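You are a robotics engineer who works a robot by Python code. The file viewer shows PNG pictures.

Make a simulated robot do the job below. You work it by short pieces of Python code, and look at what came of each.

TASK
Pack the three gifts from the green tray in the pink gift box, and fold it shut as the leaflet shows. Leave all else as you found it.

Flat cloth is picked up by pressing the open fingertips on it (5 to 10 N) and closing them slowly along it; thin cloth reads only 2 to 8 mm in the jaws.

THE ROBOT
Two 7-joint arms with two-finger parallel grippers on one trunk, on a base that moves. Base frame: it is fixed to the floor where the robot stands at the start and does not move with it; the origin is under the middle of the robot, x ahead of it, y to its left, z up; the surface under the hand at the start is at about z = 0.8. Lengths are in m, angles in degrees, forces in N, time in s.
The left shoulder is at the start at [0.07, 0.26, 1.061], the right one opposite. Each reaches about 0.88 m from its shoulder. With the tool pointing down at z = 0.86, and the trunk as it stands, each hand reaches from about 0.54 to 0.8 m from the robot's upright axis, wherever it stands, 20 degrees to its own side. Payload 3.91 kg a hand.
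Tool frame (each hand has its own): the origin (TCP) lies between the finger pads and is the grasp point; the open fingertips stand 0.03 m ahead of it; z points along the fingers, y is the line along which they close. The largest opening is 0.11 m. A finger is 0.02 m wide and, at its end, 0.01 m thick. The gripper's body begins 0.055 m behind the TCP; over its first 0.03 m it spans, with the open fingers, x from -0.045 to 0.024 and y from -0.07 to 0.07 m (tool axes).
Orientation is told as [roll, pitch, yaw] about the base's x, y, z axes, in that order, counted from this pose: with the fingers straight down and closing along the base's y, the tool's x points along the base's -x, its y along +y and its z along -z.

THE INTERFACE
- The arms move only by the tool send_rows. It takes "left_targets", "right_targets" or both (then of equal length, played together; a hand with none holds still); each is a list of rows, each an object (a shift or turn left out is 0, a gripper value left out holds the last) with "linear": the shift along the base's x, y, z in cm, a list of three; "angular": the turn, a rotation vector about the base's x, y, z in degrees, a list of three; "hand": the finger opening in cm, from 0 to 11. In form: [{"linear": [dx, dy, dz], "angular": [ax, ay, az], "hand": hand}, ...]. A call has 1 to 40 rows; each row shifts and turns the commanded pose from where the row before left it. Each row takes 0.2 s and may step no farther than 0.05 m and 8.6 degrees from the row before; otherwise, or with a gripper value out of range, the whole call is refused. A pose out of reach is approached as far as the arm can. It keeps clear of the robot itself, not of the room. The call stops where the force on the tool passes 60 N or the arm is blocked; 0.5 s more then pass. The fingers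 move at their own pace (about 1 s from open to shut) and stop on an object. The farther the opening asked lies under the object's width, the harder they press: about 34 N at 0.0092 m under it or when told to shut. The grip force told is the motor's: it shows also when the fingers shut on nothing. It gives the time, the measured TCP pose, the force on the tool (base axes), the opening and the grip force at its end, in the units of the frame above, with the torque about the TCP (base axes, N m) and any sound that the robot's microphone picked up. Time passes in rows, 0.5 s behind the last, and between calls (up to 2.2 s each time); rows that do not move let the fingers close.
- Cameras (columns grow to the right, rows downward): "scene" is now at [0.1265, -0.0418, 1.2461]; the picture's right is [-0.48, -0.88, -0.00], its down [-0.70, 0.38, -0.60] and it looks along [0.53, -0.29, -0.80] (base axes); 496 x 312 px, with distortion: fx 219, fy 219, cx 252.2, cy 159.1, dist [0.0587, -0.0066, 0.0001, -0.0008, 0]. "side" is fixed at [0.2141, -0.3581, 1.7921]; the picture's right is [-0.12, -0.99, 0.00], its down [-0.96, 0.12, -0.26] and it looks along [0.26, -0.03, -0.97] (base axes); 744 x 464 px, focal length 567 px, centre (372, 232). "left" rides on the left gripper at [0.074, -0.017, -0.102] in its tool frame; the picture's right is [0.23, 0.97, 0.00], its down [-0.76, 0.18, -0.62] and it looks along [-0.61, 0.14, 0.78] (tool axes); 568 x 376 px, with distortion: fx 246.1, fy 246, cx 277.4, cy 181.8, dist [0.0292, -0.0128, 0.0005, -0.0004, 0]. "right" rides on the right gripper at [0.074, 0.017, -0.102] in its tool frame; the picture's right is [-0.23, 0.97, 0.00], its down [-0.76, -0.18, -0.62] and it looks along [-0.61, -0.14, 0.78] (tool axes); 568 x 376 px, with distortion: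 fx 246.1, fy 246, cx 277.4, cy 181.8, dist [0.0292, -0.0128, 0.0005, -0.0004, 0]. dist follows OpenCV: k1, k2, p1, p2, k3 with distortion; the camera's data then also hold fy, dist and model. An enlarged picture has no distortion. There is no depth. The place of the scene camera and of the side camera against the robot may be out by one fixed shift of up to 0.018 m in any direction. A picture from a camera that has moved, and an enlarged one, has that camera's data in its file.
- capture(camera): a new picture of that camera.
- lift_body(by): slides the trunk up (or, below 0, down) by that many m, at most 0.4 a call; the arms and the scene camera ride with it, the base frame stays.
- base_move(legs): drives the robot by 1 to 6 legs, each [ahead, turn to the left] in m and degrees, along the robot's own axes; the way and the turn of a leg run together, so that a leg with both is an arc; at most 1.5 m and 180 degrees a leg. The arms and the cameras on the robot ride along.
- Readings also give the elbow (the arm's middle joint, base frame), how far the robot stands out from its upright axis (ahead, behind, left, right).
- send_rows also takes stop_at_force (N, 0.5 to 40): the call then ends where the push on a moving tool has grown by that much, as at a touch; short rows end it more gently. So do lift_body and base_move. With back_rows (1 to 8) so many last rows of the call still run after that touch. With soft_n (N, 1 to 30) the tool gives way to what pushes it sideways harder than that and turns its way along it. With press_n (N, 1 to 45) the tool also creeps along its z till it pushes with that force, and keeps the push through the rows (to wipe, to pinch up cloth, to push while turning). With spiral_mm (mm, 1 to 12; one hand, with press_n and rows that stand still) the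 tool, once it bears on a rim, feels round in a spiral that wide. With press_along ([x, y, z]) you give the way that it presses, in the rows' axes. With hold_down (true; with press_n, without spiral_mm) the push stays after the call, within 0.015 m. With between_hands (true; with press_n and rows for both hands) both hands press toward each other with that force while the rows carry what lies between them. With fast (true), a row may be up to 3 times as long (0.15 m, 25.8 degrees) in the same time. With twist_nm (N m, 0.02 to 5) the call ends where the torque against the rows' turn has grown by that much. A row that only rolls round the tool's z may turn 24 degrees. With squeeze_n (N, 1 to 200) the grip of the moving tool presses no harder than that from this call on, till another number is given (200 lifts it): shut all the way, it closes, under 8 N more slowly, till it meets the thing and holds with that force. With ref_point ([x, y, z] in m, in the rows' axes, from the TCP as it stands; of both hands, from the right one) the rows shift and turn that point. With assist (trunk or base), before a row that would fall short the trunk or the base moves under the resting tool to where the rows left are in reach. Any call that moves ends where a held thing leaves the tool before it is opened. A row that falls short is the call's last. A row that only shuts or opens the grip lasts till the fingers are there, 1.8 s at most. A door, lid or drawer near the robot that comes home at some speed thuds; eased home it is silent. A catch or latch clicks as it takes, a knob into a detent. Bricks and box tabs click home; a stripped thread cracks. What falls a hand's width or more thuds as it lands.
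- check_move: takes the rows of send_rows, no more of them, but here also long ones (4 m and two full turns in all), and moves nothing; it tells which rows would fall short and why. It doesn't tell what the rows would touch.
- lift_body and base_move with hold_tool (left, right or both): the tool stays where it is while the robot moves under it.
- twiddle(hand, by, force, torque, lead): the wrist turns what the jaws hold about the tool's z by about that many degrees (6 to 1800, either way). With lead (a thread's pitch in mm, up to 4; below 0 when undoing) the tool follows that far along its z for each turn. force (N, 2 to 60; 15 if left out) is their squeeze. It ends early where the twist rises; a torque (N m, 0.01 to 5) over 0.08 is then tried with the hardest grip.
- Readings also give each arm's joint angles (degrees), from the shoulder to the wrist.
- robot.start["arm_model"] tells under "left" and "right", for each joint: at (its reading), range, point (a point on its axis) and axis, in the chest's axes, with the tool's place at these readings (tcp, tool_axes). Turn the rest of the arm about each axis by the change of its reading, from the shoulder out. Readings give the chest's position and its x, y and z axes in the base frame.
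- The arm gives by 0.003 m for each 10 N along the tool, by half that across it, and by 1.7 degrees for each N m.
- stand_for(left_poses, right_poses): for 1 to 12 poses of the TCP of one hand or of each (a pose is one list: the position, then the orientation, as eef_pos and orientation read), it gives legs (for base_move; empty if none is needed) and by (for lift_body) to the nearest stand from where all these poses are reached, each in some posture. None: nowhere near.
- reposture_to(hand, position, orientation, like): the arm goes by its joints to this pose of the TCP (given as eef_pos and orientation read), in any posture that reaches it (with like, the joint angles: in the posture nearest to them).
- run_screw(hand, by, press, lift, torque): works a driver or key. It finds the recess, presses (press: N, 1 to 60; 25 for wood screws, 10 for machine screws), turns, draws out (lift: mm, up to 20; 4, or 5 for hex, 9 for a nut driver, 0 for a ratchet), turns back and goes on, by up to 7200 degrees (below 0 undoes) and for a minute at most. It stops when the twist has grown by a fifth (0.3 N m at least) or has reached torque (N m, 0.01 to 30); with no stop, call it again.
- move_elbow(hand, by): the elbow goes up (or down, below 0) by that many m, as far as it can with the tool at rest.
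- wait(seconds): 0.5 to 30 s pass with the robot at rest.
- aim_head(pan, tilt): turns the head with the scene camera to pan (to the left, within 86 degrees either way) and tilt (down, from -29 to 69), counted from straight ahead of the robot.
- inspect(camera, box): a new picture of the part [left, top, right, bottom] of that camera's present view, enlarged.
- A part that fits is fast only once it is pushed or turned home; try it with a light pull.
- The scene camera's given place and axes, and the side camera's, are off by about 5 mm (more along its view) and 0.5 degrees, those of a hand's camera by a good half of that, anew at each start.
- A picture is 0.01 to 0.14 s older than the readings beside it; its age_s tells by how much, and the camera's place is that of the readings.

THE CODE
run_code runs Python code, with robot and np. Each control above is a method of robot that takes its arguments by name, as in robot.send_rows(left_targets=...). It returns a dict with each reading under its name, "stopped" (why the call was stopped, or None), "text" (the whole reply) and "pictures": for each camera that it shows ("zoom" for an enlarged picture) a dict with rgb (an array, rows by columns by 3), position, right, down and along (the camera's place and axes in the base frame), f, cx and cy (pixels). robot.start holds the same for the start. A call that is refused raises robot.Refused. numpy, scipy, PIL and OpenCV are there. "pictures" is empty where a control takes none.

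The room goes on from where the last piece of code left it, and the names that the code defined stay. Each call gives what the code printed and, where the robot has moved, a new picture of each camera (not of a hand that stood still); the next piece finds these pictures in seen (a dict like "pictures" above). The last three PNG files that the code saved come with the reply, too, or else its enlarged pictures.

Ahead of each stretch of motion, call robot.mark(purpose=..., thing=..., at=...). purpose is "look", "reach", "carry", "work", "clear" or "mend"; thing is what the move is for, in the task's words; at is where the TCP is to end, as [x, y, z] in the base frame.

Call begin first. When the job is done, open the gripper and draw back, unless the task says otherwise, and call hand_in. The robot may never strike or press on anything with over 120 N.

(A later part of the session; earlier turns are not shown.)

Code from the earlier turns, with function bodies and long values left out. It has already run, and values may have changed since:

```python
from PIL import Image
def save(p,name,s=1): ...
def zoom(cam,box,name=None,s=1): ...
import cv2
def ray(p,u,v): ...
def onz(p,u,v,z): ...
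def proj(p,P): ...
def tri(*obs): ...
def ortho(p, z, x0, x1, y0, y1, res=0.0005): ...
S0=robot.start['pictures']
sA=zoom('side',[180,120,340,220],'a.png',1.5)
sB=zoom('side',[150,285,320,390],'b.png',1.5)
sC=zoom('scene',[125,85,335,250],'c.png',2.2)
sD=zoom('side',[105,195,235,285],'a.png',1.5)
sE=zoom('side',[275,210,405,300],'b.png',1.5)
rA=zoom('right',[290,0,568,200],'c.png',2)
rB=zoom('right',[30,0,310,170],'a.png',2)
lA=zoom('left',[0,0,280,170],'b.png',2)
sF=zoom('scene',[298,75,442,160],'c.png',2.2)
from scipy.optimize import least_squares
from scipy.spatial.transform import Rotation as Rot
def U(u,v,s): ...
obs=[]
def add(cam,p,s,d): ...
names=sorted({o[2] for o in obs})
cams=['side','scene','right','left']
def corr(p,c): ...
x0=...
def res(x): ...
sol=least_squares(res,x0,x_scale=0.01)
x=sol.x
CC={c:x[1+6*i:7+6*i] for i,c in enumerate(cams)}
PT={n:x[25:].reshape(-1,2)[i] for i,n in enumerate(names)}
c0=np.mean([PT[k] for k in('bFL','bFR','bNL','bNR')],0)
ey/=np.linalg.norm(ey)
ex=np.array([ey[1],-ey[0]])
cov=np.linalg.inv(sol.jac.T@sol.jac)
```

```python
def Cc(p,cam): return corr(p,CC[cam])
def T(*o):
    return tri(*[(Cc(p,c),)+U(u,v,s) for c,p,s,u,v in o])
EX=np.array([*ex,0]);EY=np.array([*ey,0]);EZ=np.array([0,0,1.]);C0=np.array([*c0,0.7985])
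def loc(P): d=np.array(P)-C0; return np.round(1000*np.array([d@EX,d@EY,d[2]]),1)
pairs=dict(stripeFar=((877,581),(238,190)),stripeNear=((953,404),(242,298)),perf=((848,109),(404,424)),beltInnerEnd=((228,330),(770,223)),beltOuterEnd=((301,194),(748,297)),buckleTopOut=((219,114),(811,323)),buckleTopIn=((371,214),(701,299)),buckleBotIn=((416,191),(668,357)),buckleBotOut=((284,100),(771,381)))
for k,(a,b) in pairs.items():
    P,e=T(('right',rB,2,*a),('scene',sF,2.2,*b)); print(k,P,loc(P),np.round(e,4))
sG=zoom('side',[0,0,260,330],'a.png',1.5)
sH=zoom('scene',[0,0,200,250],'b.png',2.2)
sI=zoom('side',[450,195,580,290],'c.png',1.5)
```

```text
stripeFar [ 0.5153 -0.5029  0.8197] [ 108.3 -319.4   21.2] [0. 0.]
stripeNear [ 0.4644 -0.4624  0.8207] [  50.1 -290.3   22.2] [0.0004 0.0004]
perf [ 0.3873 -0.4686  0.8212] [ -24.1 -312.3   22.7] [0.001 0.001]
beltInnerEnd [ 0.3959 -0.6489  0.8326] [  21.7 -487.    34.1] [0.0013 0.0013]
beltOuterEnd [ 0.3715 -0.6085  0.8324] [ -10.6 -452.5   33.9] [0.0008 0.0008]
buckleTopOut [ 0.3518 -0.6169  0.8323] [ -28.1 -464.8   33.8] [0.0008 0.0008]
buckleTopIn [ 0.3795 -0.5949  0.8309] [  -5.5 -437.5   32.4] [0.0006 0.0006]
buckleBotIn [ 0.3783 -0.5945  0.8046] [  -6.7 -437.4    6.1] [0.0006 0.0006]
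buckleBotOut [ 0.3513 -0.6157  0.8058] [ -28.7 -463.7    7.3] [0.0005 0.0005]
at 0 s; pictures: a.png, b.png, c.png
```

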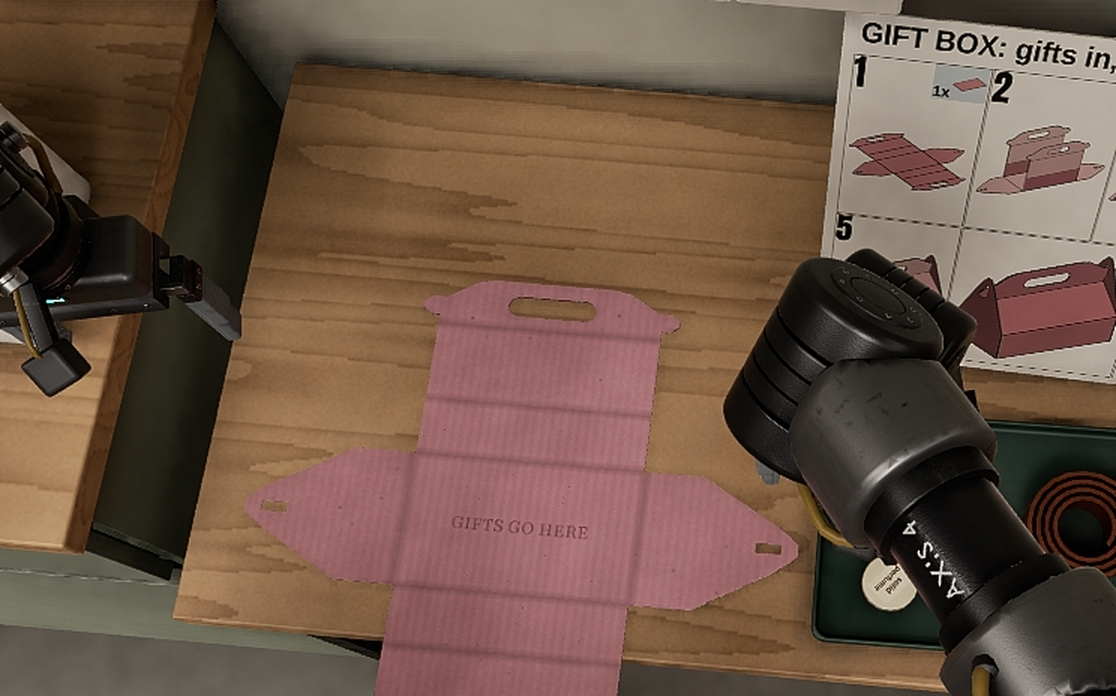

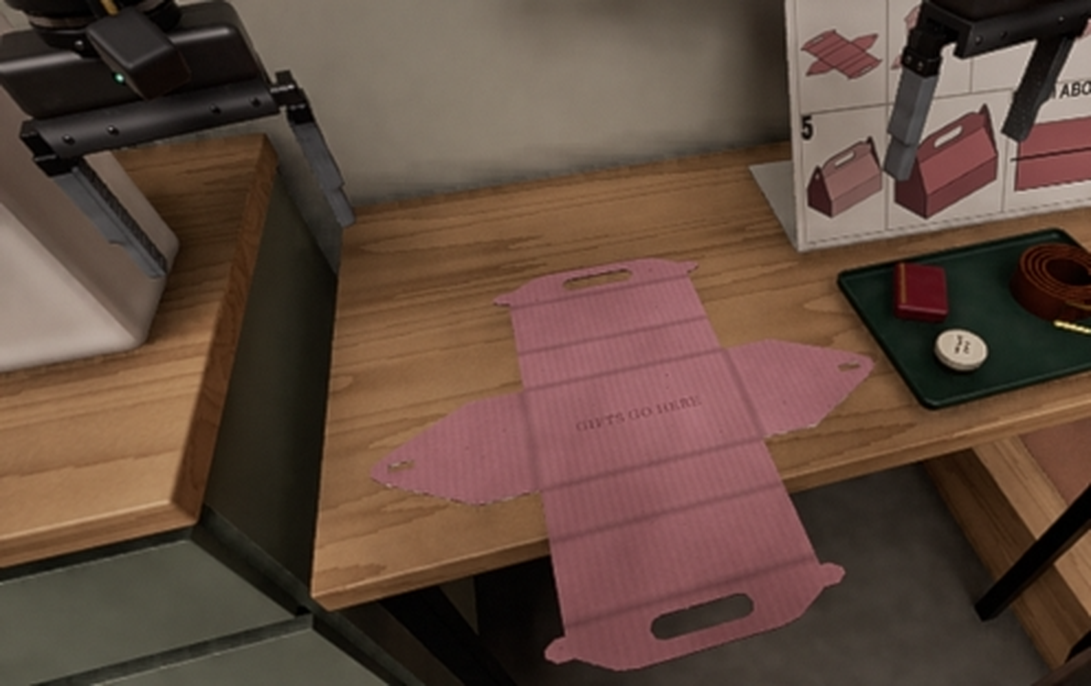

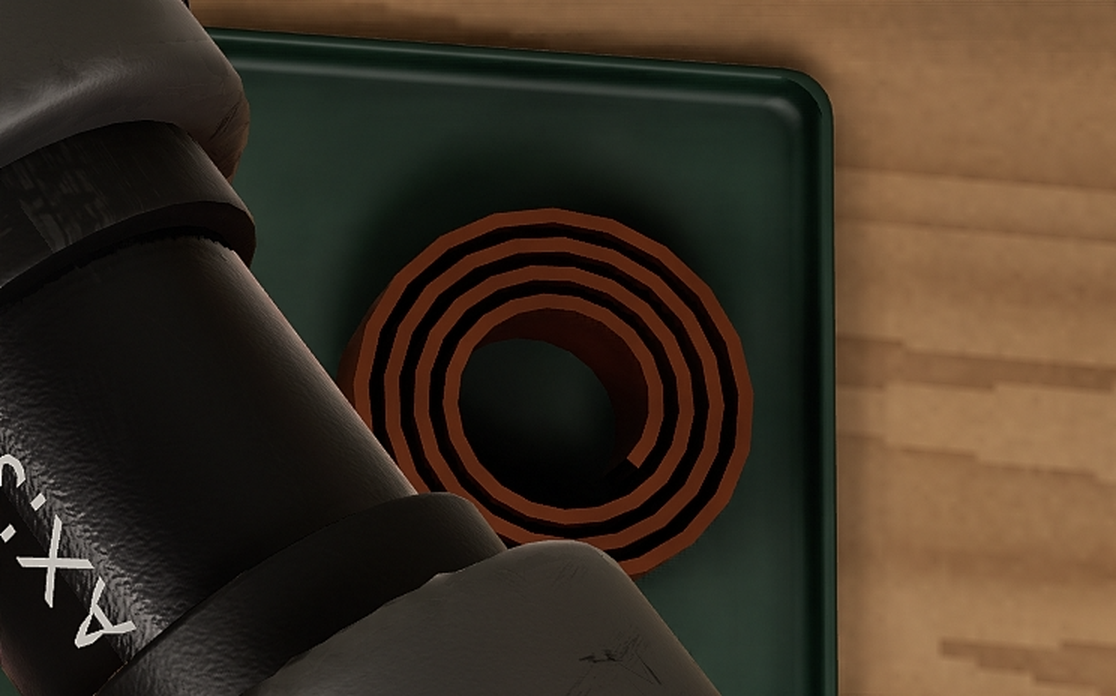

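```python
for k,(a,b) in dict(cabNear=((61,541),(172,503)),tabNL=((174,616),(312,594)),tabFL=((297,66),(346,210)),whiteFar=((90,192),(180,245))).items():
    P,e=T(('side',sG,1.5,*a),('scene',sH,2.2,*b)); print(k,P,loc(P),np.round(e,4))
print('leaflet bottom L',loc(onz(Cc(sH,'scene'),*U(799,249,2.2),0.799)),'R',loc(onz(Cc(sF,'scene'),*U(840,12,2.2),0.799)))
sd=Cc(S0['side'],'side')
for z in(1.0,1.03,1.06,1.1): print('leaflet top',z,loc(onz(sd,401,6,z)),loc(onz(sd,688,36,z)))
print('table NR',loc(onz(sd,643,343,0.7985)))
def grid(img,x1,y1,res,step=0.01):
    img=img.copy(); H,W=img.shape[:2]
    for X in np.arange(np.floor(x1/step)*step,x1-H*res,-step):
        r=int(round((x1-X)/res)); cv2.line(img,(0,r),(W,r),(120,120,120),1); cv2.putText(img,'%.2f'%X,(0,r),0,0.4,(255,255,0),1)
    for Y in np.arange(np.floor(y1/step)*step,y1-W*res,-step):
        c=int(round((y1-Y)/res)); cv2.line(img,(c,0),(c,H),(120,120,120),1); cv2.putText(img,'%.2f'%Y,(c,12),0,0.35,(255,255,0),1)
    return img
Image.fromarray(grid(ortho(Cc(rB,'right'),0.8207,0.55,0.33,-0.56,-0.42,0.00025) if False else ortho(Cc(rB,'right'),0.8207,0.34,0.54,-0.56,-0.42,0.00025),0.54,-0.42,0.00025)).save('a.png')
Image.fromarray(np.hstack([grid(ortho(Cc(p,c),0.8325,0.34,0.47,-0.68,-0.57,0.00025),0.47,-0.57,0.00025) for p,c in((rB,'right'),(sI,'side'),(sF,'scene'))])).save('b.png')
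zoom('side',[250,0,460,130],'c.png',1.3)
```

```text
cabNear [0.4836 0.1638 0.8896] [-60.8 326.3  91.1] [0.001 0.001]
tabNL [0.4353 0.1244 0.7968] [-99.8 277.8  -1.7] [0.0004 0.0004]
tabFL [0.9492 0.0151 0.7971] [425.6 277.3  -1.4] [0.0009 0.0009]
whiteFar [0.774  0.1452 0.9004] [227.2 368.2 101.9] [0.0002 0.0002]
leaflet bottom L [ 190.4 -235.1    0.5] R [ 170.3 -657.     0.5]
leaflet top 1.0 [ 378.  -237.2  201.5] [ 363.7 -693.6  201.5]
leaflet top 1.03 [ 355.6 -237.4  231.5] [ 341.9 -676.3  231.5]
leaflet top 1.06 [ 333.2 -237.6  261.5] [ 320.  -659.1  261.5]
leaflet top 1.1 [ 303.3 -237.8  301.5] [ 290.8 -636.1  301.5]
table NR [-101.6 -699.6    0. ]
at 0 s; pictures: a.png, b.png, c.png
```

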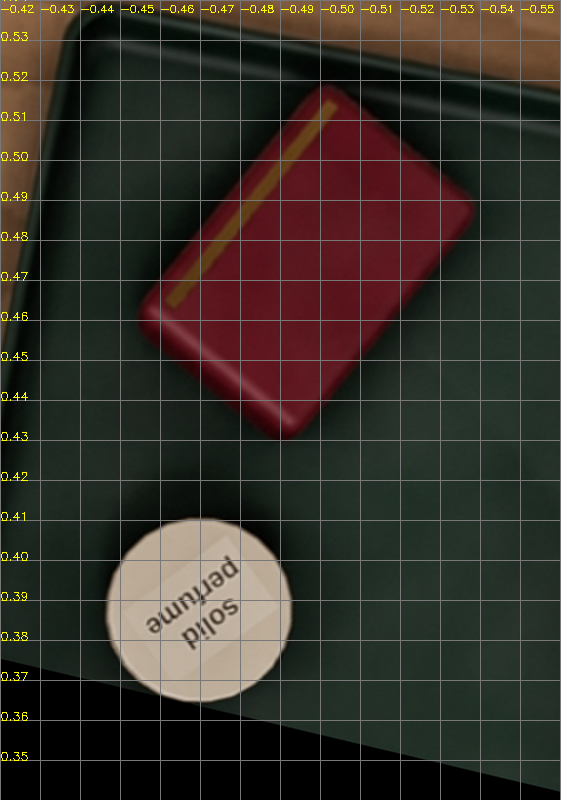

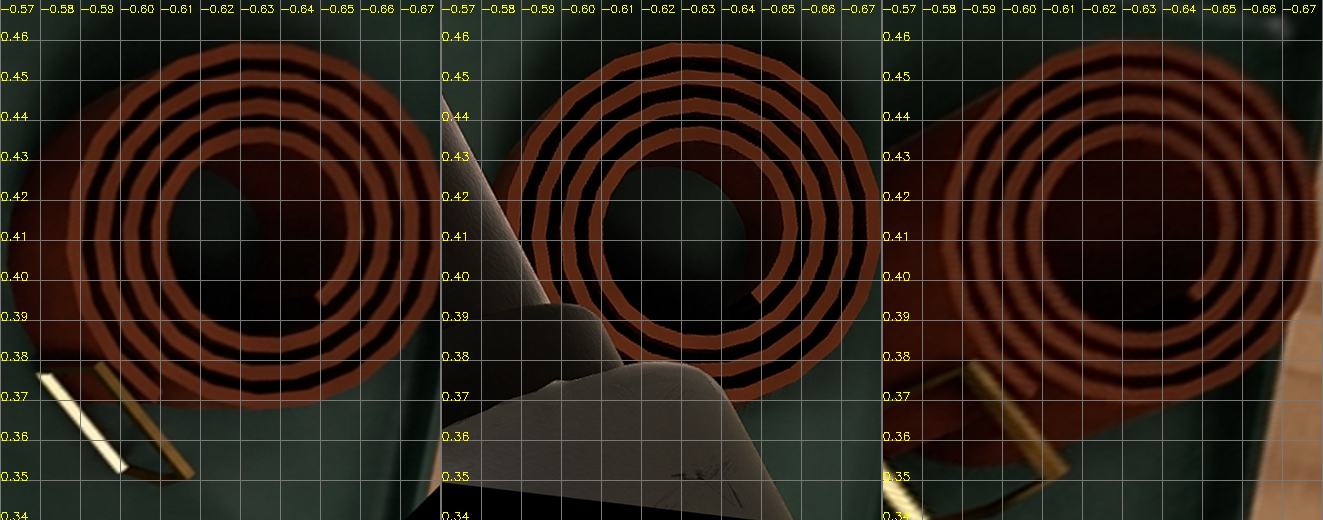

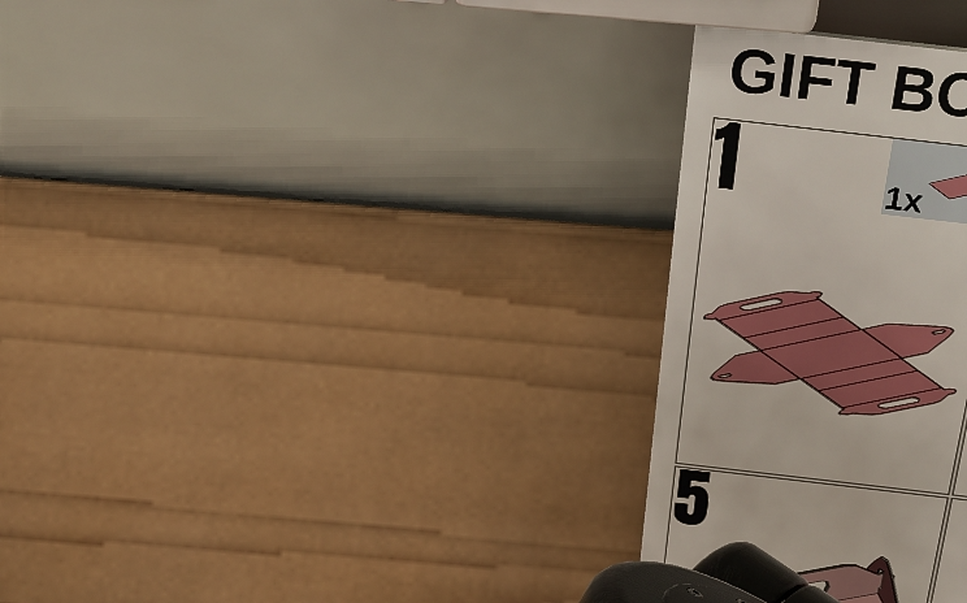

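```python
AM=robot.start['arm_model']
R0=np.diag([-1.,1,-1])
def fk(side,q,full=False):
    m=AM[side]; R=np.eye(3); t=np.zeros(3); pts=[];axs=[]
    for i in range(7):
        a=np.array(m['axis'][i]);a=a/np.linalg.norm(a); p=np.array(m['point'][i])
        pts.append(R@p+t); axs.append(R@a)
        Ri=cv2.Rodrigues(a*np.radians(q[i]-m['at'][i]))[0]
        t=t+R@(p-Ri@p); R=R@Ri
    P=R@np.array(m['tcp'])+t; Rt=R@np.array(m['tool_axes']).T
    return (P,Rt,np.array(pts),np.array(axs)) if full else (P,Rt)
def ik(side,P,R,q0,it=80,center=0.03):
    rg=np.array(AM[side]['range']); q=np.array(q0,float); mid=rg.mean(1); hw=(rg[:,1]-rg[:,0])/2
    for k in range(it):
        p,r,pts,axs=fk(side,q,True)
        e=np.r_[P-p,0.25*Rot.from_matrix(R@r.T).as_rotvec()]
        J=np.vstack([np.cross(axs,p-pts).T,0.25*axs.T])
        Ji=J.T@np.linalg.inv(J@J.T+1e-4*np.eye(6))
        dq=Ji@e
        if k<it-10: dq+=(np.eye(7)-Ji@J)@(-center*6*((q-mid)/hw)**5)
        n=np.abs(dq).max()
        if n>0.3:dq*=0.3/n
        q=np.clip(q+np.degrees(dq),rg[:,0],rg[:,1])
    return q,np.linalg.norm(e),np.minimum(q-rg[:,0],rg[:,1]-q).min()
def ori2R(o): return Rot.from_euler('xyz',o,degrees=True).as_matrix()@R0
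def R2ori(R): return Rot.from_matrix(R@R0.T).as_euler('xyz',degrees=True)
BX=np.c_[EX,EY,EZ]
def W(u,v,z): return C0+BX@np.array([u,v,z])/1000
def rot(ax,d): return Rot.from_rotvec(np.array(ax,float)*np.radians(d)).as_matrix()
YAW=np.degrees(np.arctan2(EX[1],EX[0]))
def Rdown(yaw): return rot(EZ,YAW+yaw)@R0   # yaw in the box frame
rng=np.random.default_rng(0)
def best(side,P,R,base=(0,0,0),h=1.0606,n=10):
    Rb=rot(EZ,base[2]); Pc=Rb.T@(P-np.array([base[0],base[1],h])); Rc=Rb.T@R
    rg=np.array(AM[side]['range']); out=[]
    for i in range(n):
        q0=AM[side]['at'] if i==0 else rng.uniform(rg[:,0],rg[:,1])
        q,e,m=ik(side,Pc,Rc,q0)
        if e<1e-3: out.append((m,q,fk(side,q,True)[2][3],i))
    out.sort(key=lambda a:-a[0]); return out
keys={
'R belt':('right',np.array([0.4135,-0.6335,0.836]),Rdown(0)),
'R place':('right',W(0,45,35),Rdown(0)),
'R near0 (side)':('right',W(-205,-90,0),rot(EX,90)@Rdown(0)),
'R near0 (diag)':('right',W(-205,-90,0),rot(EZ,-30)@rot(EX,90)@Rdown(0)),
'R near1 (diag)':('right',W(0,-90,115),rot(EY,90)@rot(EZ,-30)@rot(EX,90)@Rdown(0)),
'R gable':('right',W(0,-240,35),rot(EX,45)@Rdown(90)),
'R handle':('right',W(0,-20,130),Rdown(90)),
'L far0':('left',W(216,10,30),Rdown(-90)),
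'L far1':('left',W(30,10,165),rot(EY,-55)@Rdown(-90)),
'L hook':('left',W(130,10,130),rot(EY,15)@Rdown(-90)),
'L handle':('left',W(0,20,130),Rdown(-90)),
'L gable':('left',W(0,240,35),rot(EX,-35)@Rdown(-90)),
}
import time
for base,h in(((0,0,0),1.0606),((0,0,0),1.25),((-0.15,0,0),1.0606)):
    print(base,h)
    for k,(s,P,R) in keys.items():
        o=best(s,P,R,base,h,8)
        cur=[a for a in o if a[3]==0]
        print('  ',k,len(o),(round(o[0][0]),np.round(o[0][1]),np.round(o[0][2],2)) if o else None,'| cur',(round(cur[0][0]),np.round(cur[0][1])) if cur else None)
def pose(P,R): return [float(a) for a in list(P)+list(R2ori(R))]
print(robot.stand_for(left_poses=[pose(P,R) for s,P,R in keys.values() if s=='left'],right_poses=[pose(P,R) for s,P,R in keys.values() if s=='right'])['text'])
```

```text
(0, 0, 0) 1.0606
   R belt 2 (27, array([-32., 120.,   2.,  92., -55.,  24., 121.]), array([ 0.2 , -0.59,  0.14])) | cur (27, array([-32., 120.,   2.,  92., -55.,  24., 121.]))
   R place 2 (7, array([ 115.,   15., -120.,  110.,  -60.,   15., -165.]), array([ 0.42, -0.33,  0.14])) | cur None
   R near0 (side) 3 (10, array([ 12.,  80., -74., 134.,   9.,  31., 123.]), array([ 0.1 , -0.63, -0.09])) | cur (10, array([-33.,  50.,   7., 134., -41.,  31., 125.]))
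   R near0 (diag) 4 (0, array([-47.,  23.,  21., 144., -41.,  14., 119.]), array([-0.16, -0.42, -0.26])) | cur (0, array([-46.,  20.,  24., 144., -45.,  14., 120.]))
   R near1 (diag) 1 (22, array([ -42.,  123.,   13.,  122.,    9.,   26., -102.]), array([ 0.23, -0.57,  0.14])) | cur None
   R gable 5 (32, array([-33., 110.,   5., 112., -21.,  36.,  56.]), array([ 0.17, -0.62,  0.09])) | cur (32, array([-33., 110.,   5., 112., -21.,  36.,  56.]))
   R handle 2 (15, array([ 125.,   26., -115.,  116.,  -69.,   24.,   99.]), array([ 0.37, -0.4 ,  0.19])) | cur None
   L far0 0 None | cur None
   L far1 0 None | cur None
   L hook 0 None | cur None
   L handle 0 None | cur None
   L gable 2 (28, array([ 92.,  28., -95.,  97., -56.,  20.,  62.]), array([0.42, 0.41, 0.01])) | cur (28, array([ 92.,  28., -95.,  97., -56.,  20.,  62.]))
(0, 0, 0) 1.25
   R belt 4 (15, array([ 63.,  73., -84.,  75., -69.,  -2., 103.]), array([ 0.2 , -0.61, -0.06])) | cur None
   R place 0 None | cur None
   R near0 (side) 3 (46, array([-14.,  49., -32.,  98., -34.,  44.,  97.]), array([ 0.03, -0.54, -0.26])) | cur (46, array([-14.,  49., -32.,  98., -34.,  44.,  97.]))
   R near0 (diag) 4 (38, array([-20.,  51., -56., 106.,  25.,  33., 112.]), array([-0.  , -0.54, -0.25])) | cur (28, array([-38.,  24.,   0., 105., -37.,  31.,  91.]))
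   R near1 (diag) 2 (36, array([  36.,   63.,  -54.,  107.,  -40.,   19., -136.]), array([ 0.2 , -0.59, -0.15])) | cur None
   R gable 4 (45, array([ 46.,  72., -78.,  93., -39.,  26.,  30.]), array([ 0.18, -0.61, -0.09])) | cur None
   R handle 2 (16, array([  98.,   26., -115.,  111.,  -68.,   -1.,   96.]), array([ 0.42, -0.4 ,  0.03])) | cur None
   L far0 0 None | cur None
   L far1 2 (14, array([ 53.,  -9., -79.,  93., -28., -93.,  10.]), array([ 0.37,  0.17, -0.22])) | cur None
   L hook 0 None | cur None
   L handle 0 None | cur None
   L gable 1 (31, array([ 69.,  24., -92.,  80., -53.,  10.,  40.]), array([ 0.4 ,  0.38, -0.13])) | cur (31, array([ 69.,  24., -92.,  80., -53.,  10.,  40.]))
(-0.15, 0, 0) 1.0606
   R belt 3 (3, array([-63., 139.,  12.,  56., -45.,  47., 122.]), array([ 0.34, -0.51,  0.11])) | cur (3, array([-63., 139.,  12.,  56., -46.,  47., 122.]))
   R place 1 (6, array([ 102.,    5., -111.,   60.,  -78.,   20.,  156.]), array([ 0.44, -0.27,  0.07])) | cur None
   R near0 (side) 1 (28, array([ 31.,  68., -69., 116.,  -0.,  34., 141.]), array([ 0.17, -0.6 , -0.14])) | cur None
   R near0 (diag) 3 (13, array([-17.,  28.,  10., 131., -42.,   3., 129.]), array([ 0.  , -0.44, -0.33])) | cur None
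   R near1 (diag) 2 (46, array([  90.,   55.,  -91.,   89.,  -38.,   38., -116.]), array([ 0.31, -0.55,  0.  ])) | cur None
   R gable 4 (25, array([ 91.,  60., -97.,  76., -59.,  40.,  38.]), array([ 0.28, -0.57, -0.  ])) | cur (5, array([-61., 130.,  18.,  83.,   4.,  49.,  73.]))
   R handle 0 None | cur None
   L far0 0 None | cur None
   L far1 2 (6, array([100., -17., -88.,  62., -69., -41.,  60.]), array([0.42, 0.12, 0.06])) | cur (6, array([100., -17., -88.,  62., -69., -41.,  60.]))
   L hook 0 None | cur None
   L handle 0 None | cur None
   L gable 4 (29, array([  96.,    6., -114.,   42.,  -55.,   52.,   40.]), array([0.45, 0.27, 0.03])) | cur (29, array([  96.,    6., -114.,   42.,  -55.,   52.,   39.]))
legs: None
by: None
at 0 s; pictures: scene, side
```

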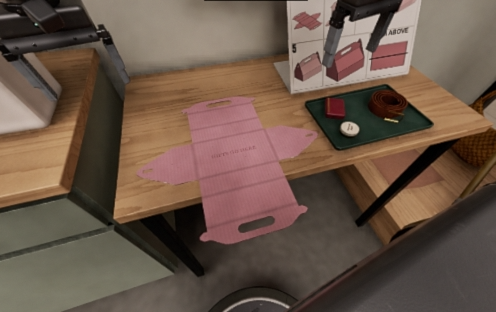

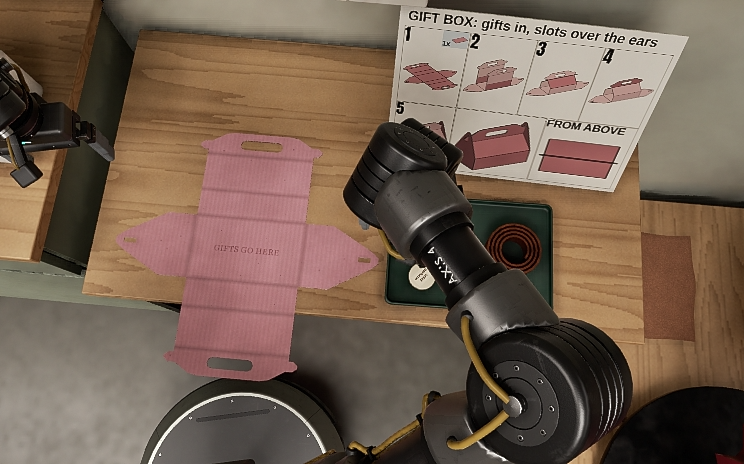

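```python
_K={}
for s in AM:
    ax=np.array(AM[s]['axis']); ax/=np.linalg.norm(ax,axis=1)[:,None]
    Ks=np.array([[[0,-a[2],a[1]],[a[2],0,-a[0]],[-a[1],a[0],0]] for a in ax])
    _K[s]=(ax,Ks,Ks@Ks,np.array(AM[s]['point']),np.array(AM[s]['at']),np.array(AM[s]['tcp']),np.array(AM[s]['tool_axes']).T,np.array(AM[s]['range']))
def fkb(s,Q):
    ax,K,K2,pt,at,tcp,ta,rg=_K[s]; n=len(Q); R=np.tile(np.eye(3),(n,1,1)); t=np.zeros((n,3)); pts=np.zeros((n,7,3)); axs=np.zeros((n,7,3))
    A=np.radians(Q-at)
    for i in range(7):
        pts[:,i]=R@pt[i]+t; axs[:,i]=R@ax[i]
        R=R@(np.eye(3)+np.sin(A[:,i])[:,None,None]*K[i]+(1-np.cos(A[:,i]))[:,None,None]*K2[i])
        t=pts[:,i]-R@pt[i]
    return R@tcp+t,R@ta,pts,axs
def ikb(s,P,R,Q,it=40):
    rg=_K[s][7]; Q=Q.copy()
    for k in range(it):
        p,r,pts,axs=fkb(s,Q)
        e=np.c_[P-p,0.25*Rot.from_matrix(R@r.transpose(0,2,1)).as_rotvec()]
        J=np.concatenate([np.cross(axs,p[:,None]-pts),0.25*axs],2).transpose(0,2,1)
        dq=(J.transpose(0,2,1)@np.linalg.solve(J@J.transpose(0,2,1)+2e-4*np.eye(6),e[...,None]))[...,0]
        n=np.abs(dq).max(1,keepdims=True); dq*=np.minimum(1,0.4/(n+1e-9))
        Q=np.clip(Q+np.degrees(dq),rg[:,0],rg[:,1])
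    return Q,np.linalg.norm(e,axis=1),np.minimum(Q-rg[:,0],rg[:,1]-Q).min(1),pts
def sols(s,P,R,base=(0,0,0),h=1.0606,n=150):
    Rb=rot(EZ,base[2]); Pc=Rb.T@(P-np.array([base[0],base[1],h])); rg=_K[s][7]
    Q,e,m,pts=ikb(s,Pc,Rb.T@R,rng.uniform(rg[:,0],rg[:,1],(n,7)))
    ok=e<5e-4; o=np.argsort(-m[ok]); return Q[ok][o],m[ok][o],pts[ok][o]
def summ(s,P,R,base,h):
    Q,m,pts=sols(s,P,R,base,h)
    if not len(m): return '   -    '
    a=m[Q[:,2]<-50]; b=m[(Q[:,2]>=-50)]
    return '%3s/%-3s '%(int(a[0]) if len(a) else '-',int(b[0]) if len(b) else '-')
keys['R far0']=('right',W(216,-10,30),Rdown(90))
keys['R far1']=('right',W(30,-10,165),rot(EY,-55)@Rdown(90))
keys['R hook']=('right',W(130,-10,130),rot(EY,15)@Rdown(90))
keys['R place90']=('right',W(0,45,35),Rdown(90))
keys['R place90b']=('right',W(-25,-50,35),Rdown(90))
keys['R place0b']=('right',W(-25,-50,35),Rdown(0))
keys['L near0 (diag)']=('left',W(-205,90,0),rot(EZ,30)@rot(EX,-90)@Rdown(0))
keys['L near1 (diag)']=('left',W(0,90,115),rot(EY,90)@rot(EZ,30)@rot(EX,-90)@Rdown(0))
keys['L near0 (diag) f']=('left',W(-205,90,0),rot(EZ,30)@rot(EX,-90)@Rdown(180))
keys['L near1 (diag) f']=('left',W(0,90,115),rot(EY,90)@rot(EZ,30)@rot(EX,-90)@Rdown(180))
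keys['R near0 (diag) f']=('right',W(-205,-90,0),rot(EZ,-30)@rot(EX,90)@Rdown(180))
keys['R near1 (diag) f']=('right',W(0,-90,115),rot(EY,90)@rot(EZ,-30)@rot(EX,90)@Rdown(180))
t0=time.time()
cfg=[((0,0,hd),h) for hd in(0,-20,-30,-40) for h in(1.06,1.15,1.25)]
print(' '*18+''.join('%3d,%.2f'%(b[2],h) for b,h in cfg))
for k,(s,P,R) in keys.items(): print('%-18s'%k+''.join(summ(s,P,R,b,h) for b,h in cfg))
print(time.time()-t0)
```

```text
0,1.06  0,1.15  0,1.25-20,1.06-20,1.15-20,1.25-30,1.06-30,1.15-30,1.25-40,1.06-40,1.15-40,1.25
R belt              0/25   10/18   25/4     2/2    16/2    16/17   12/14   10/17   19/25    -/10    -/19     -    
R place            10/-     7/-     4/-     4/-     3/-    11/4     0/-     0/-      -       -       -       -    
R near0 (side)      9/9    25/26   45/46   19/20   34/35   53/31   27/27   41/28   57/14   34/22   48/12   46/-   
R near0 (diag)      0/0    18/18   39/37    6/6    22/23   43/43   11/11   26/28   46/47   18/19   32/34   52/42  
R near1 (diag)     22/22   26/27   36/35   41/13   45/12   42/13   49/4    48/4    42/3    34/-    32/-    28/-   
R gable            31/31   39/22   50/28   38/3    40/0    41/1    38/-    38/-    38/0    32/-    33/-    26/13  
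R handle           18/-    23/-    22/-    21/-    21/-    17/-    10/-    10/-     8/-      -       -       -    
L far0               -       -       -      -/7      -       -      8/3     5/19    -/20   16/11   19/11   22/20  
L far1              4/-    11/1    14/-     3/-     3/-     8/1     6/-     4/-     2/0     2/-      -       -    
L hook               -       -       -       -      -/0     -/6     6/-    11/-    15/0     9/6    12/8    20/9   
L handle             -       -       -     23/-    22/-    22/-    25/-    24/-    24/-    21/-    15/-    22/-   
L gable            38/-    29/-    39/1    25/12   30/9    41/15   17/16   23/20   34/26   10/10   16/16   28/29  
R far0             14/9    17/10    6/25     -       -       -       -       -       -       -       -       -    
R far1              3/-     1/1    11/11   14/-    10/10   22/15   11/6    17/16   27/-     7/1    11/6    17/-   
R hook              7/1    13/6    16/7     -/0     -/2     -/0      -       -       -       -       -       -    
R place90          20/-    24/-    24/-    13/-    13/-    12/4     0/-     0/-      -       -       -       -    
R place90b         19/-    23/-    21/-    26/-    25/-    19/-    15/-    14/-    12/2     3/-     3/-     1/-   
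R place0b           4/-     3/-     0/-     1/-     2/-     7/-     7/-    10/-    14/2     3/-     3/-     1/-   
L near0 (diag)      9/9    25/26   44/44    0/0    17/17   39/38     -     15/15   37/35     -     14/13   35/32  
L near1 (diag)     43/8    42/7    40/10   25/20   30/19   39/28   15/15   20/20   30/31    7/7    12/12   23/24  
L near0 (diag) f    9/9    25/25   45/44    0/0    17/17   39/38     -     15/15   37/35     -     14/14   36/35  
L near1 (diag) f   43/10   42/11   40/14   25/23   29/23   39/29   15/15   20/21   30/31    7/7    12/12   23/24  
R near0 (diag) f    0/0    18/17   39/37    6/6    22/23   43/43   11/11   27/27   46/47   18/19   33/33   52/45  
R near1 (diag) f   22/22   26/27   36/37   40/10   45/13   51/14   49/5    48/2    44/4    34/-    32/-    28/-   
16.709622383117676
at 0 s; pictures: none, as the robot has not moved
```

```python
from scipy.interpolate import CubicSpline, PchipInterpolator
from scipy.spatial.transform import Slerp
ST=dict(robot.start)
def upd(r):
    ST.update({k:v for k,v in r.items() if k not in('pictures',)}); return r
def cur(s): return np.array(ST[s+'_eef_pos'],float),ori2R(ST[s+'_orientation'])
def rows_from(P0,Ra,poses):
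    rows=[]
    for p in poses:
        P,R=p[0],p[1]
        r={'linear':[float(a) for a in (P-P0)*100],'angular':[float(a) for a in Rot.from_matrix(R@Ra.T).as_rotvec(degrees=True)]}
        if len(p)>2 and p[2] is not None: r['hand']=float(np.clip(p[2],0,11))
        rows.append(r); P0,Ra=P,R
    return rows
def chk(s,poses):
    r=robot.check_move(**{s+'_targets':rows_from(*cur(s),poses)}); print(r['text']); return r
A=np.array
BELT=A([0.4135,-0.6335,0.843]); WAL=A([0.4755,-0.4965,0.836]); PERF=A([0.3875,-0.4695,0.836])
up=A([0,0,0.06])
chk('right',[(BELT+up,Rdown(30)),(BELT,Rdown(30)),(BELT+up,Rdown(30)),(W(0,42,100),Rdown(80)),(W(0,42,42),Rdown(80))])
for h in(1.06,1.12,1.18,1.22):
  print(h)
  for k,P,R in(('beltup',BELT+up,Rdown(30)),('belt',BELT,Rdown(30)),('wal',WAL,Rdown(153.5)),('perf',PERF,Rdown(150)),('pl',W(0,42,42),Rdown(80)),('plw',W(25,-52,35),Rdown(90)),('plp',W(-27,-55,35),Rdown(180)),('far0',W(216,-10,30),Rdown(90)),('far1',W(75,-10,170),rot(EY,-40)@Rdown(90))):
    Q,m,pts=sols('right',P,R,(0,0,0),h,300); a=Q[:,2]<-50
    print('  ',k,(np.round(m[a][0]),np.round(Q[a][0]),np.round(pts[a][0][3],2)) if a.any() else None,(np.round(m[~a][0]),np.round(Q[~a][0])) if (~a).any() else None)
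```

```text
right hand would fall short: row 4, 5 (row 4: joint 1, 2, 5 at its end (1 is at the shoulder); short by 0.098 m and 9.0 degrees; another posture of the arm reaches the last pose; with assist the robot looks for a place from which the rows are in reach)
1.06
   beltup None (np.float64(32.0), array([128.,  19., 115.,  93.,  49.,  34., 136.]))
   belt (np.float64(0.0), array([ 138.,   72., -147.,   87.,  -80.,   14.,   82.]), array([ 0.18, -0.61,  0.08])) (np.float64(29.0), array([121.,  21., 118.,  93.,  48.,  27., 135.]))
   wal (np.float64(11.0), array([ 124.,   59., -136.,  100.,  -72.,   14.,  -15.]), array([ 0.26, -0.57,  0.1 ])) (np.float64(24.0), array([116.,   1., 121., 102.,  55.,  20.,  27.]))
   perf (np.float64(6.0), array([ 131.,   69., -135.,  122.,  -78.,    8.,    0.]), array([ 0.2 , -0.61,  0.09])) (np.float64(21.0), array([-35., 119.,  21., 123., -62.,  10.,   2.]))
   pl (np.float64(22.0), array([ 119.,   13., -125.,  111.,  -55.,   17.,  116.]), array([ 0.41, -0.32,  0.16])) None
   plw (np.float64(19.0), array([ 114.,   29., -120.,  113.,  -65.,   12.,   93.]), array([ 0.39, -0.42,  0.13])) None
   plp (np.float64(19.0), array([ 116.,   30., -121.,  125.,  -63.,    9.,   13.]), array([ 0.38, -0.42,  0.14])) None
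   far0 (np.float64(14.0), array([ 103.,    6., -130.,   45.,  -70.,   36.,   53.]), array([ 0.44, -0.28,  0.07])) (np.float64(10.0), array([104., -13., 133.,  46.,  69.,  37., 157.]))
   far1 (np.float64(19.0), array([ 136.,   16., -128.,  125.,  -63.,  -13.,  113.]), array([ 0.34, -0.34,  0.25])) None
1.12
   beltup (np.float64(0.0), array([ 138.,   72., -147.,   87.,  -80.,   14.,   82.]), array([ 0.18, -0.61,  0.08])) (np.float64(29.0), array([121.,  21., 118.,  93.,  49.,  27., 136.]))
   belt (np.float64(9.0), array([ 122.,   75., -137.,   86.,  -75.,    9.,   82.]), array([ 0.18, -0.62,  0.05])) (np.float64(29.0), array([110.,  21., 117.,  90.,  55.,  18., 140.]))
   wal (np.float64(12.0), array([ 110.,   62., -125.,   98.,  -72.,    7.,  -17.]), array([ 0.27, -0.58,  0.05])) (np.float64(24.0), array([108.,   1., 122., 100.,  55.,  13.,  28.]))
   perf (np.float64(11.0), array([ 117.,   71., -130.,  120.,  -73.,    0.,   -1.]), array([ 0.21, -0.61,  0.05])) (np.float64(22.0), array([-44., 123.,  14., 121., -49.,   4.,   1.]))
   pl (np.float64(25.0), array([ 108.,   14., -122.,  108.,  -58.,    9.,  114.]), array([ 0.43, -0.33,  0.1 ])) None
   plw (np.float64(23.0), array([ 108.,   28., -124.,  111.,  -61.,    6.,   92.]), array([ 0.4 , -0.41,  0.09])) None
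   plp (np.float64(21.0), array([ 110.,   28., -126.,  123.,  -59.,    1.,   12.]), array([ 0.4 , -0.41,  0.1 ])) None
   far0 (np.float64(15.0), array([  96.,    6., -127.,   42.,  -69.,   31.,   51.]), array([ 0.45, -0.28,  0.02])) (np.float64(10.0), array([ 96., -13., 125.,  40.,  71.,  29., 161.]))
   far1 (np.float64(17.0), array([ 126.,   16., -127.,  126.,  -67.,  -22.,  117.]), array([ 0.38, -0.34,  0.2 ])) None
1.18
   beltup (np.float64(8.0), array([ 119.,   75., -133.,   86.,  -76.,    8.,   81.]), array([ 0.18, -0.62,  0.04])) (np.float64(26.0), array([-40., 121.,  -1.,  92., -44.,  22.,  94.]))
   belt (np.float64(16.0), array([ 107.,   74., -131.,   84.,  -66.,    7.,   82.]), array([ 0.2 , -0.62,  0.02])) (np.float64(24.0), array([ 99.,  21., 118.,  86.,  60.,  11., 144.]))
   wal (np.float64(19.0), array([ 103.,   60., -128.,   95.,  -63.,    4.,  -18.]), array([ 0.28, -0.58,  0.03])) (np.float64(24.0), array([ 99.,   1., 122.,  96.,  58.,   6.,  32.]))
   perf (np.float64(18.0), array([ 104.,   70., -128.,  116.,  -66.,   -6.,   -4.]), array([ 0.22, -0.61,  0.02])) (np.float64(23.0), array([102.,   1., 124., 117.,  54.,  -4.,  19.]))
   pl (np.float64(24.0), array([ 100.,   14., -123.,  105.,  -58.,    2.,  111.]), array([ 0.44, -0.32,  0.05])) None
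   plw (np.float64(23.0), array([  99.,   28., -124.,  107.,  -60.,   -0.,   89.]), array([ 0.42, -0.41,  0.04])) None
   plp (np.float64(23.0), array([  99.,   28., -123.,  118.,  -61.,   -6.,    8.]), array([ 0.41, -0.42,  0.04])) None
   far0 (np.float64(19.0), array([  89.,    4., -128.,   35.,  -65.,   30.,   50.]), array([ 0.45, -0.26, -0.02])) (np.float64(16.0), array([  61.,   -7.,  -13.,   32.,   68.,  -98., -133.]))
   far1 (np.float64(15.0), array([ 119.,   13., -132.,  125.,  -65.,  -30.,  119.]), array([ 0.41, -0.32,  0.16])) None
1.22
   beltup (np.float64(12.0), array([ 108.,   75., -127.,   85.,  -72.,    6.,   81.]), array([ 0.19, -0.62,  0.02])) (np.float64(27.0), array([104.,  22., 120.,  88.,  55.,  15., 141.]))
   belt (np.float64(22.0), array([  94.,   74., -122.,   81.,  -62.,    5.,   80.]), array([ 0.2 , -0.62, -0.01])) (np.float64(22.0), array([ 92.,  21., 118.,  81.,  62.,   6., 149.]))
   wal (np.float64(22.0), array([  95.,   59., -125.,   92.,  -59.,    2.,  -19.]), array([ 0.29, -0.57,  0.  ])) (np.float64(24.0), array([ 94.,   2., 123.,  92.,  57.,   3.,  35.]))
   perf (np.float64(22.0), array([  94.,   69., -123.,  112.,  -62.,   -9.,   -7.]), array([ 0.23, -0.6 , -0.01])) (np.float64(23.0), array([ 95.,   0., 124., 113.,  56.,  -8.,  23.]))
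   pl (np.float64(25.0), array([  94.,   13., -122.,  101.,  -59.,   -2.,  108.]), array([ 0.44, -0.32,  0.01])) None
   plw (np.float64(23.0), array([  94.,   27., -124.,  103.,  -58.,   -4.,   86.]), array([ 0.42, -0.41,  0.01])) None
   plp (np.float64(22.0), array([  91.,   29., -120.,  114.,  -62.,  -11.,    4.]), array([ 0.41, -0.42, -0.01])) None
   far0 (np.float64(17.0), array([  82.,   -1., -130.,   20.,  -65.,   33.,   43.]), array([ 0.44, -0.23, -0.07])) (np.float64(25.0), array([ 59.,   2.,   1.,  31., -59., -89., -22.]))
   far1 (np.float64(12.0), array([ 109.,   15., -127.,  122.,  -72.,  -36.,  119.]), array([ 0.43, -0.33,  0.11])) (np.float64(4.0), array([  28.,   14.,  -30.,  124.,    0., -111.,  -49.]))
at 0 s; pictures: scene, side
```

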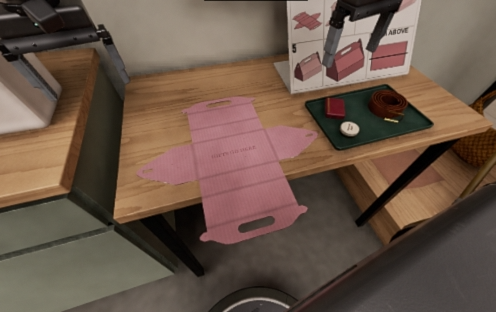

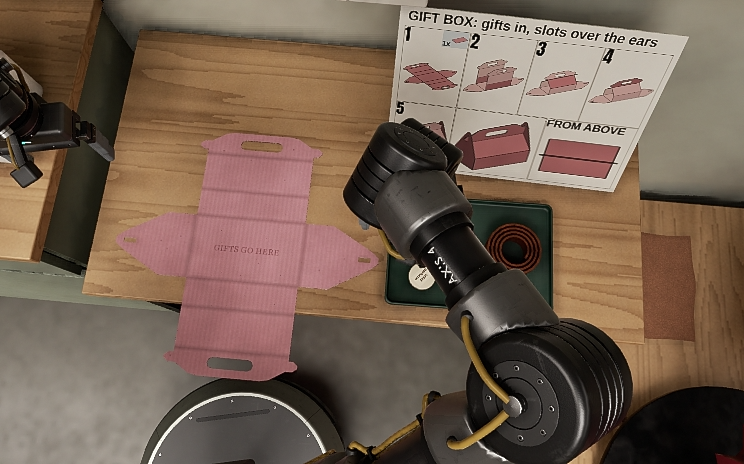

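```python
h=1.19
Q,m,pts=sols('right',BELT+A([0,0,0.065]),Rdown(30),(0,0,0),h,1500); a=(Q[:,2]<-50)&(Q[:,0]>0)
o=np.argsort(Q[a][:,0]); print(np.round(np.c_[Q[a][o],m[a][o]][::8]))
qg=Q[a][0]; print(qg)
q0=A(ST['right_joint angles'])
p,r,pts,_=fkb('right',np.linspace(q0,qg,11))
for i in range(11): print(loc(p[i]+[0,0,h]),np.round(BX.T@r[i][:,2],2),loc(pts[i,3]+[0,0,h]))
```

```text
[[  98.   78. -104.   84.  -84.    2.   78.    0.]
 [ 101.   78. -108.   84.  -83.    3.   78.    1.]
 [ 109.   77. -119.   85.  -80.    5.   79.    4.]
 [ 113.   76. -125.   85.  -78.    6.   80.    6.]
 [ 118.   75. -132.   86.  -76.    8.   81.    8.]
 [ 124.   74. -141.   87.  -72.   10.   82.    6.]
 [ 127.   73. -147.   87.  -69.   11.   83.    0.]
 [ 127.   73. -147.   87.  -69.   11.   83.    0.]
 [ 127.   73. -147.   87.  -69.   11.   83.    0.]]
[ 121.1641   74.6481 -136.8661   86.3644  -73.9082    8.9082   81.6502]
[  24.8 -272.8  352.5] [ 0. -0. -1.] [-202.1 -379.8  658. ]
[   9.3 -371.2  365.1] [ 0.11  0.02 -0.99] [-263.6 -431.   646.7]
[ -20.4 -450.   347.3] [ 0.17  0.07 -0.98] [-314.6 -475.1  614.1]
[ -49.5 -500.8  302.6] [ 0.2   0.13 -0.97] [-348.7 -509.9  566.3]
[ -67.4 -521.4  242.4] [ 0.2   0.2  -0.96] [-362.4 -533.9  511.6]
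[ -70.4 -516.   180.4] [ 0.18  0.28 -0.94] [-355.6 -547.   459. ]
[ -60.1 -494.   128.1] [ 0.13  0.32 -0.94] [-331.3 -550.   416.8]
[ -40.8 -467.7   92.4] [ 0.07  0.33 -0.94] [-295.2 -544.6  391.2]
[ -16.5 -449.1   76.3] [ 0.02  0.28 -0.96] [-254.6 -533.1  385.9]
[  10.1 -447.6   81.4] [-0.01  0.16 -0.99] [-217.4 -518.   401.3]
[  35.8 -468.2  109.5] [ 0.  0. -1.] [-190.9 -501.7  434.9]
at 0 s; pictures: none, as the robot has not moved
```

```python
def brief(r,sides=('left','right')):
    upd(r)
    print('t',r.get('t'),'stopped:',r['stopped'],'| chest z',r['chest position'][2], {k:v for k,v in r.items() if 'sound' in k or 'heard' in k or 'short' in k})
    for s in sides:
        P,R=cur(s)
        print(' ',s,P,'loc',loc(P),'z',np.round(BX.T@R[:,2],3),'y',np.round(BX.T@R[:,1],3),'w',r[s+'_gripper_width'],'grip',r[s+'_finger_force'],'\n     F(uvz)',np.round(BX.T@A(r[s+'_wrist_force']),1),'M',np.round(BX.T@A(r[s+'_moment']),2),'q',r[s+'_joint angles'])
    known=('t:','left_eef','left_ori','left_wrist_force:','left_moment','left_gripper','left_finger','left_joint','left_elbow','right_eef','right_ori','right_wrist_force:','right_moment','right_gripper','right_finger','right_joint','right_elbow','trunk tr','robot x','stands out','chest ','head pan')
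    for l in r['text'].splitlines():
        if not l.startswith(known): print('  >>',l)
    return r
def mark(p,t,at): robot.mark(purpose=p,thing=t,at=[float(a) for a in at])
Pg=A([0.42,-0.618,0.945])
Q,m,pts=sols('right',Pg,Rdown(30),(0,0,0),1.205,1500); a=(Q[:,2]<-50)&(Q[:,0]>0); qg=Q[a][0]; print(qg,m[a][0])
mark('reach','belt (gift)',BELT)
brief(robot.lift_body(by=0.145))
r=brief(robot.reposture_to(hand='right',position=Pg.tolist(),orientation=R2ori(Rdown(30)).tolist(),like=qg.tolist()))
```

```text
[ 126.4772   72.8751 -140.0918   89.2311  -75.2945   10.2876   85.1159] 6.908185804471117
t 2.4 stopped: None | chest z 1.2066 {}
  left [0.6013 0.0508 1.1537] loc [ 77.8 240.1 355.2] z [ 0.  0. -1.] y [-0.207  0.978  0.   ] w 0.1099 grip 0.1 
     F(uvz) [0.9 0.1 0.5] M [-0.03  0.01  0.  ] q [122.7, -6.9, -119.8, 55.0, -83.4, 45.4, 145.7]
  right [ 0.4437 -0.4409  1.1653] loc [  25.4 -273.6  366.8] z [ 0.  0. -1.] y [-0.205  0.979  0.   ] w 0.11 grip 0.1 
     F(uvz) [-0.8  0.9  0. ] M [ 0.    0.03 -0.01] q [-20.4, 139.3, 21.1, 108.7, -64.8, 39.8, 136.5]
t 7.9 stopped: None | chest z 1.2051 {}
  left [0.6007 0.0516 1.1547] loc [ 77.  240.8 356.2] z [ 0.  0. -1.] y [-0.207  0.978  0.   ] w 0.1099 grip 0.0 
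     F(uvz) [ 0.7 -0.5  0.9] M [-0.02 -0.   -0.04] q [123.0, -7.0, -120.3, 55.0, -83.1, 45.9, 145.8]
  right [ 0.4199 -0.6181  0.9447] loc [  38.8 -451.9  146.2] z [-0.     0.004 -1.   ] y [-0.499  0.866  0.003] w 0.11 grip 0.1 
     F(uvz) [ 0.3  0.4 -0.1] M [0.01 0.01 0.03] q [127.0, 72.9, -140.8, 89.3, -75.0, 10.6, 85.1]
at 8 s; pictures: scene, right, left, side
```

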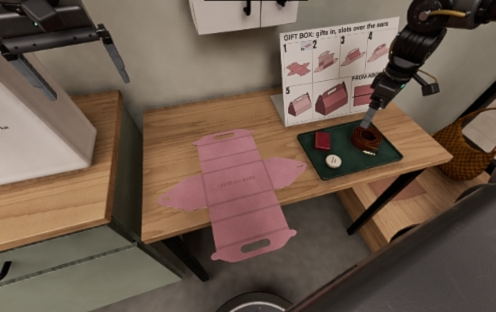

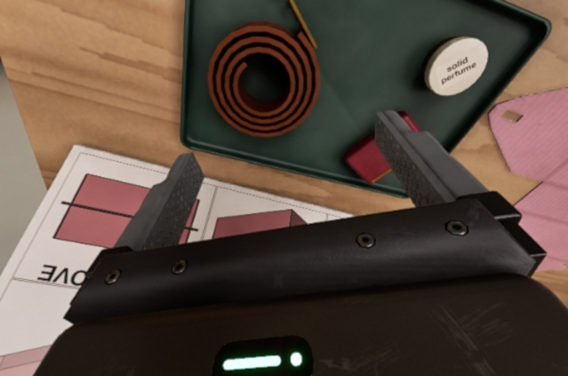

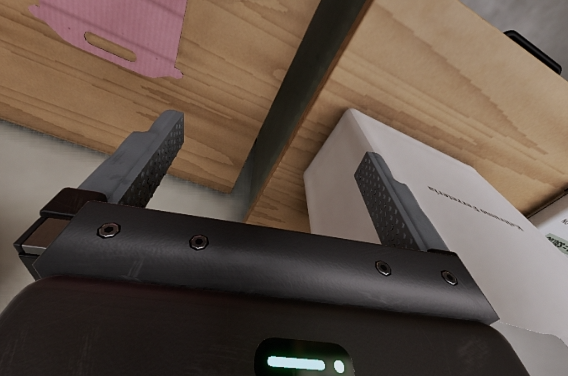

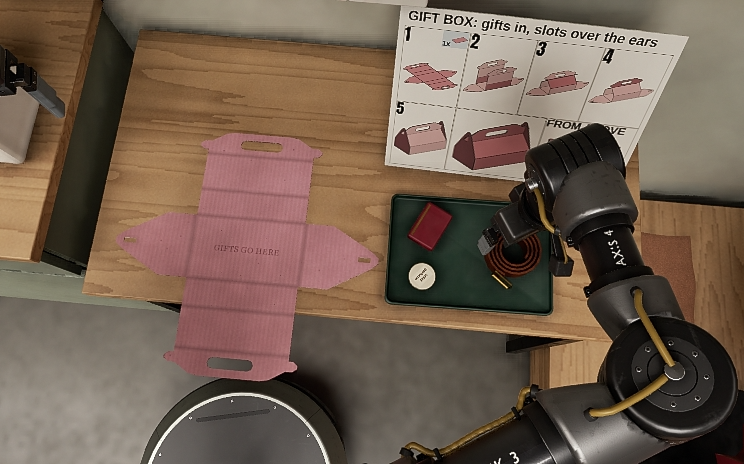

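```python
def camM(p): return np.c_[p['right'],p['down'],p['along']]
CL={c:np.r_[camM(S0[c]).T@CC[c][:3],camM(S0[c]).T@CC[c][3:]] for c in cams}
def Cc(p,cam):
    M=camM(p); return corr(p,np.r_[M@CL[cam][:3],M@CL[cam][3:]])
S1=dict(seen)
zoom('side',[385,95,535,180],'a.png',1.6)
r1=zoom('right',[160,0,400,170]); 
Image.fromarray(grid(ortho(Cc(r1,'right'),0.8325,0.34,0.48,-0.72,-0.56,0.00025),0.48,-0.56,0.00025)).save('b.png')
r2=zoom('right',[330,20,568,200],'c.png',2)
```

```text
at 8 s; pictures: a.png, b.png, c.png
```

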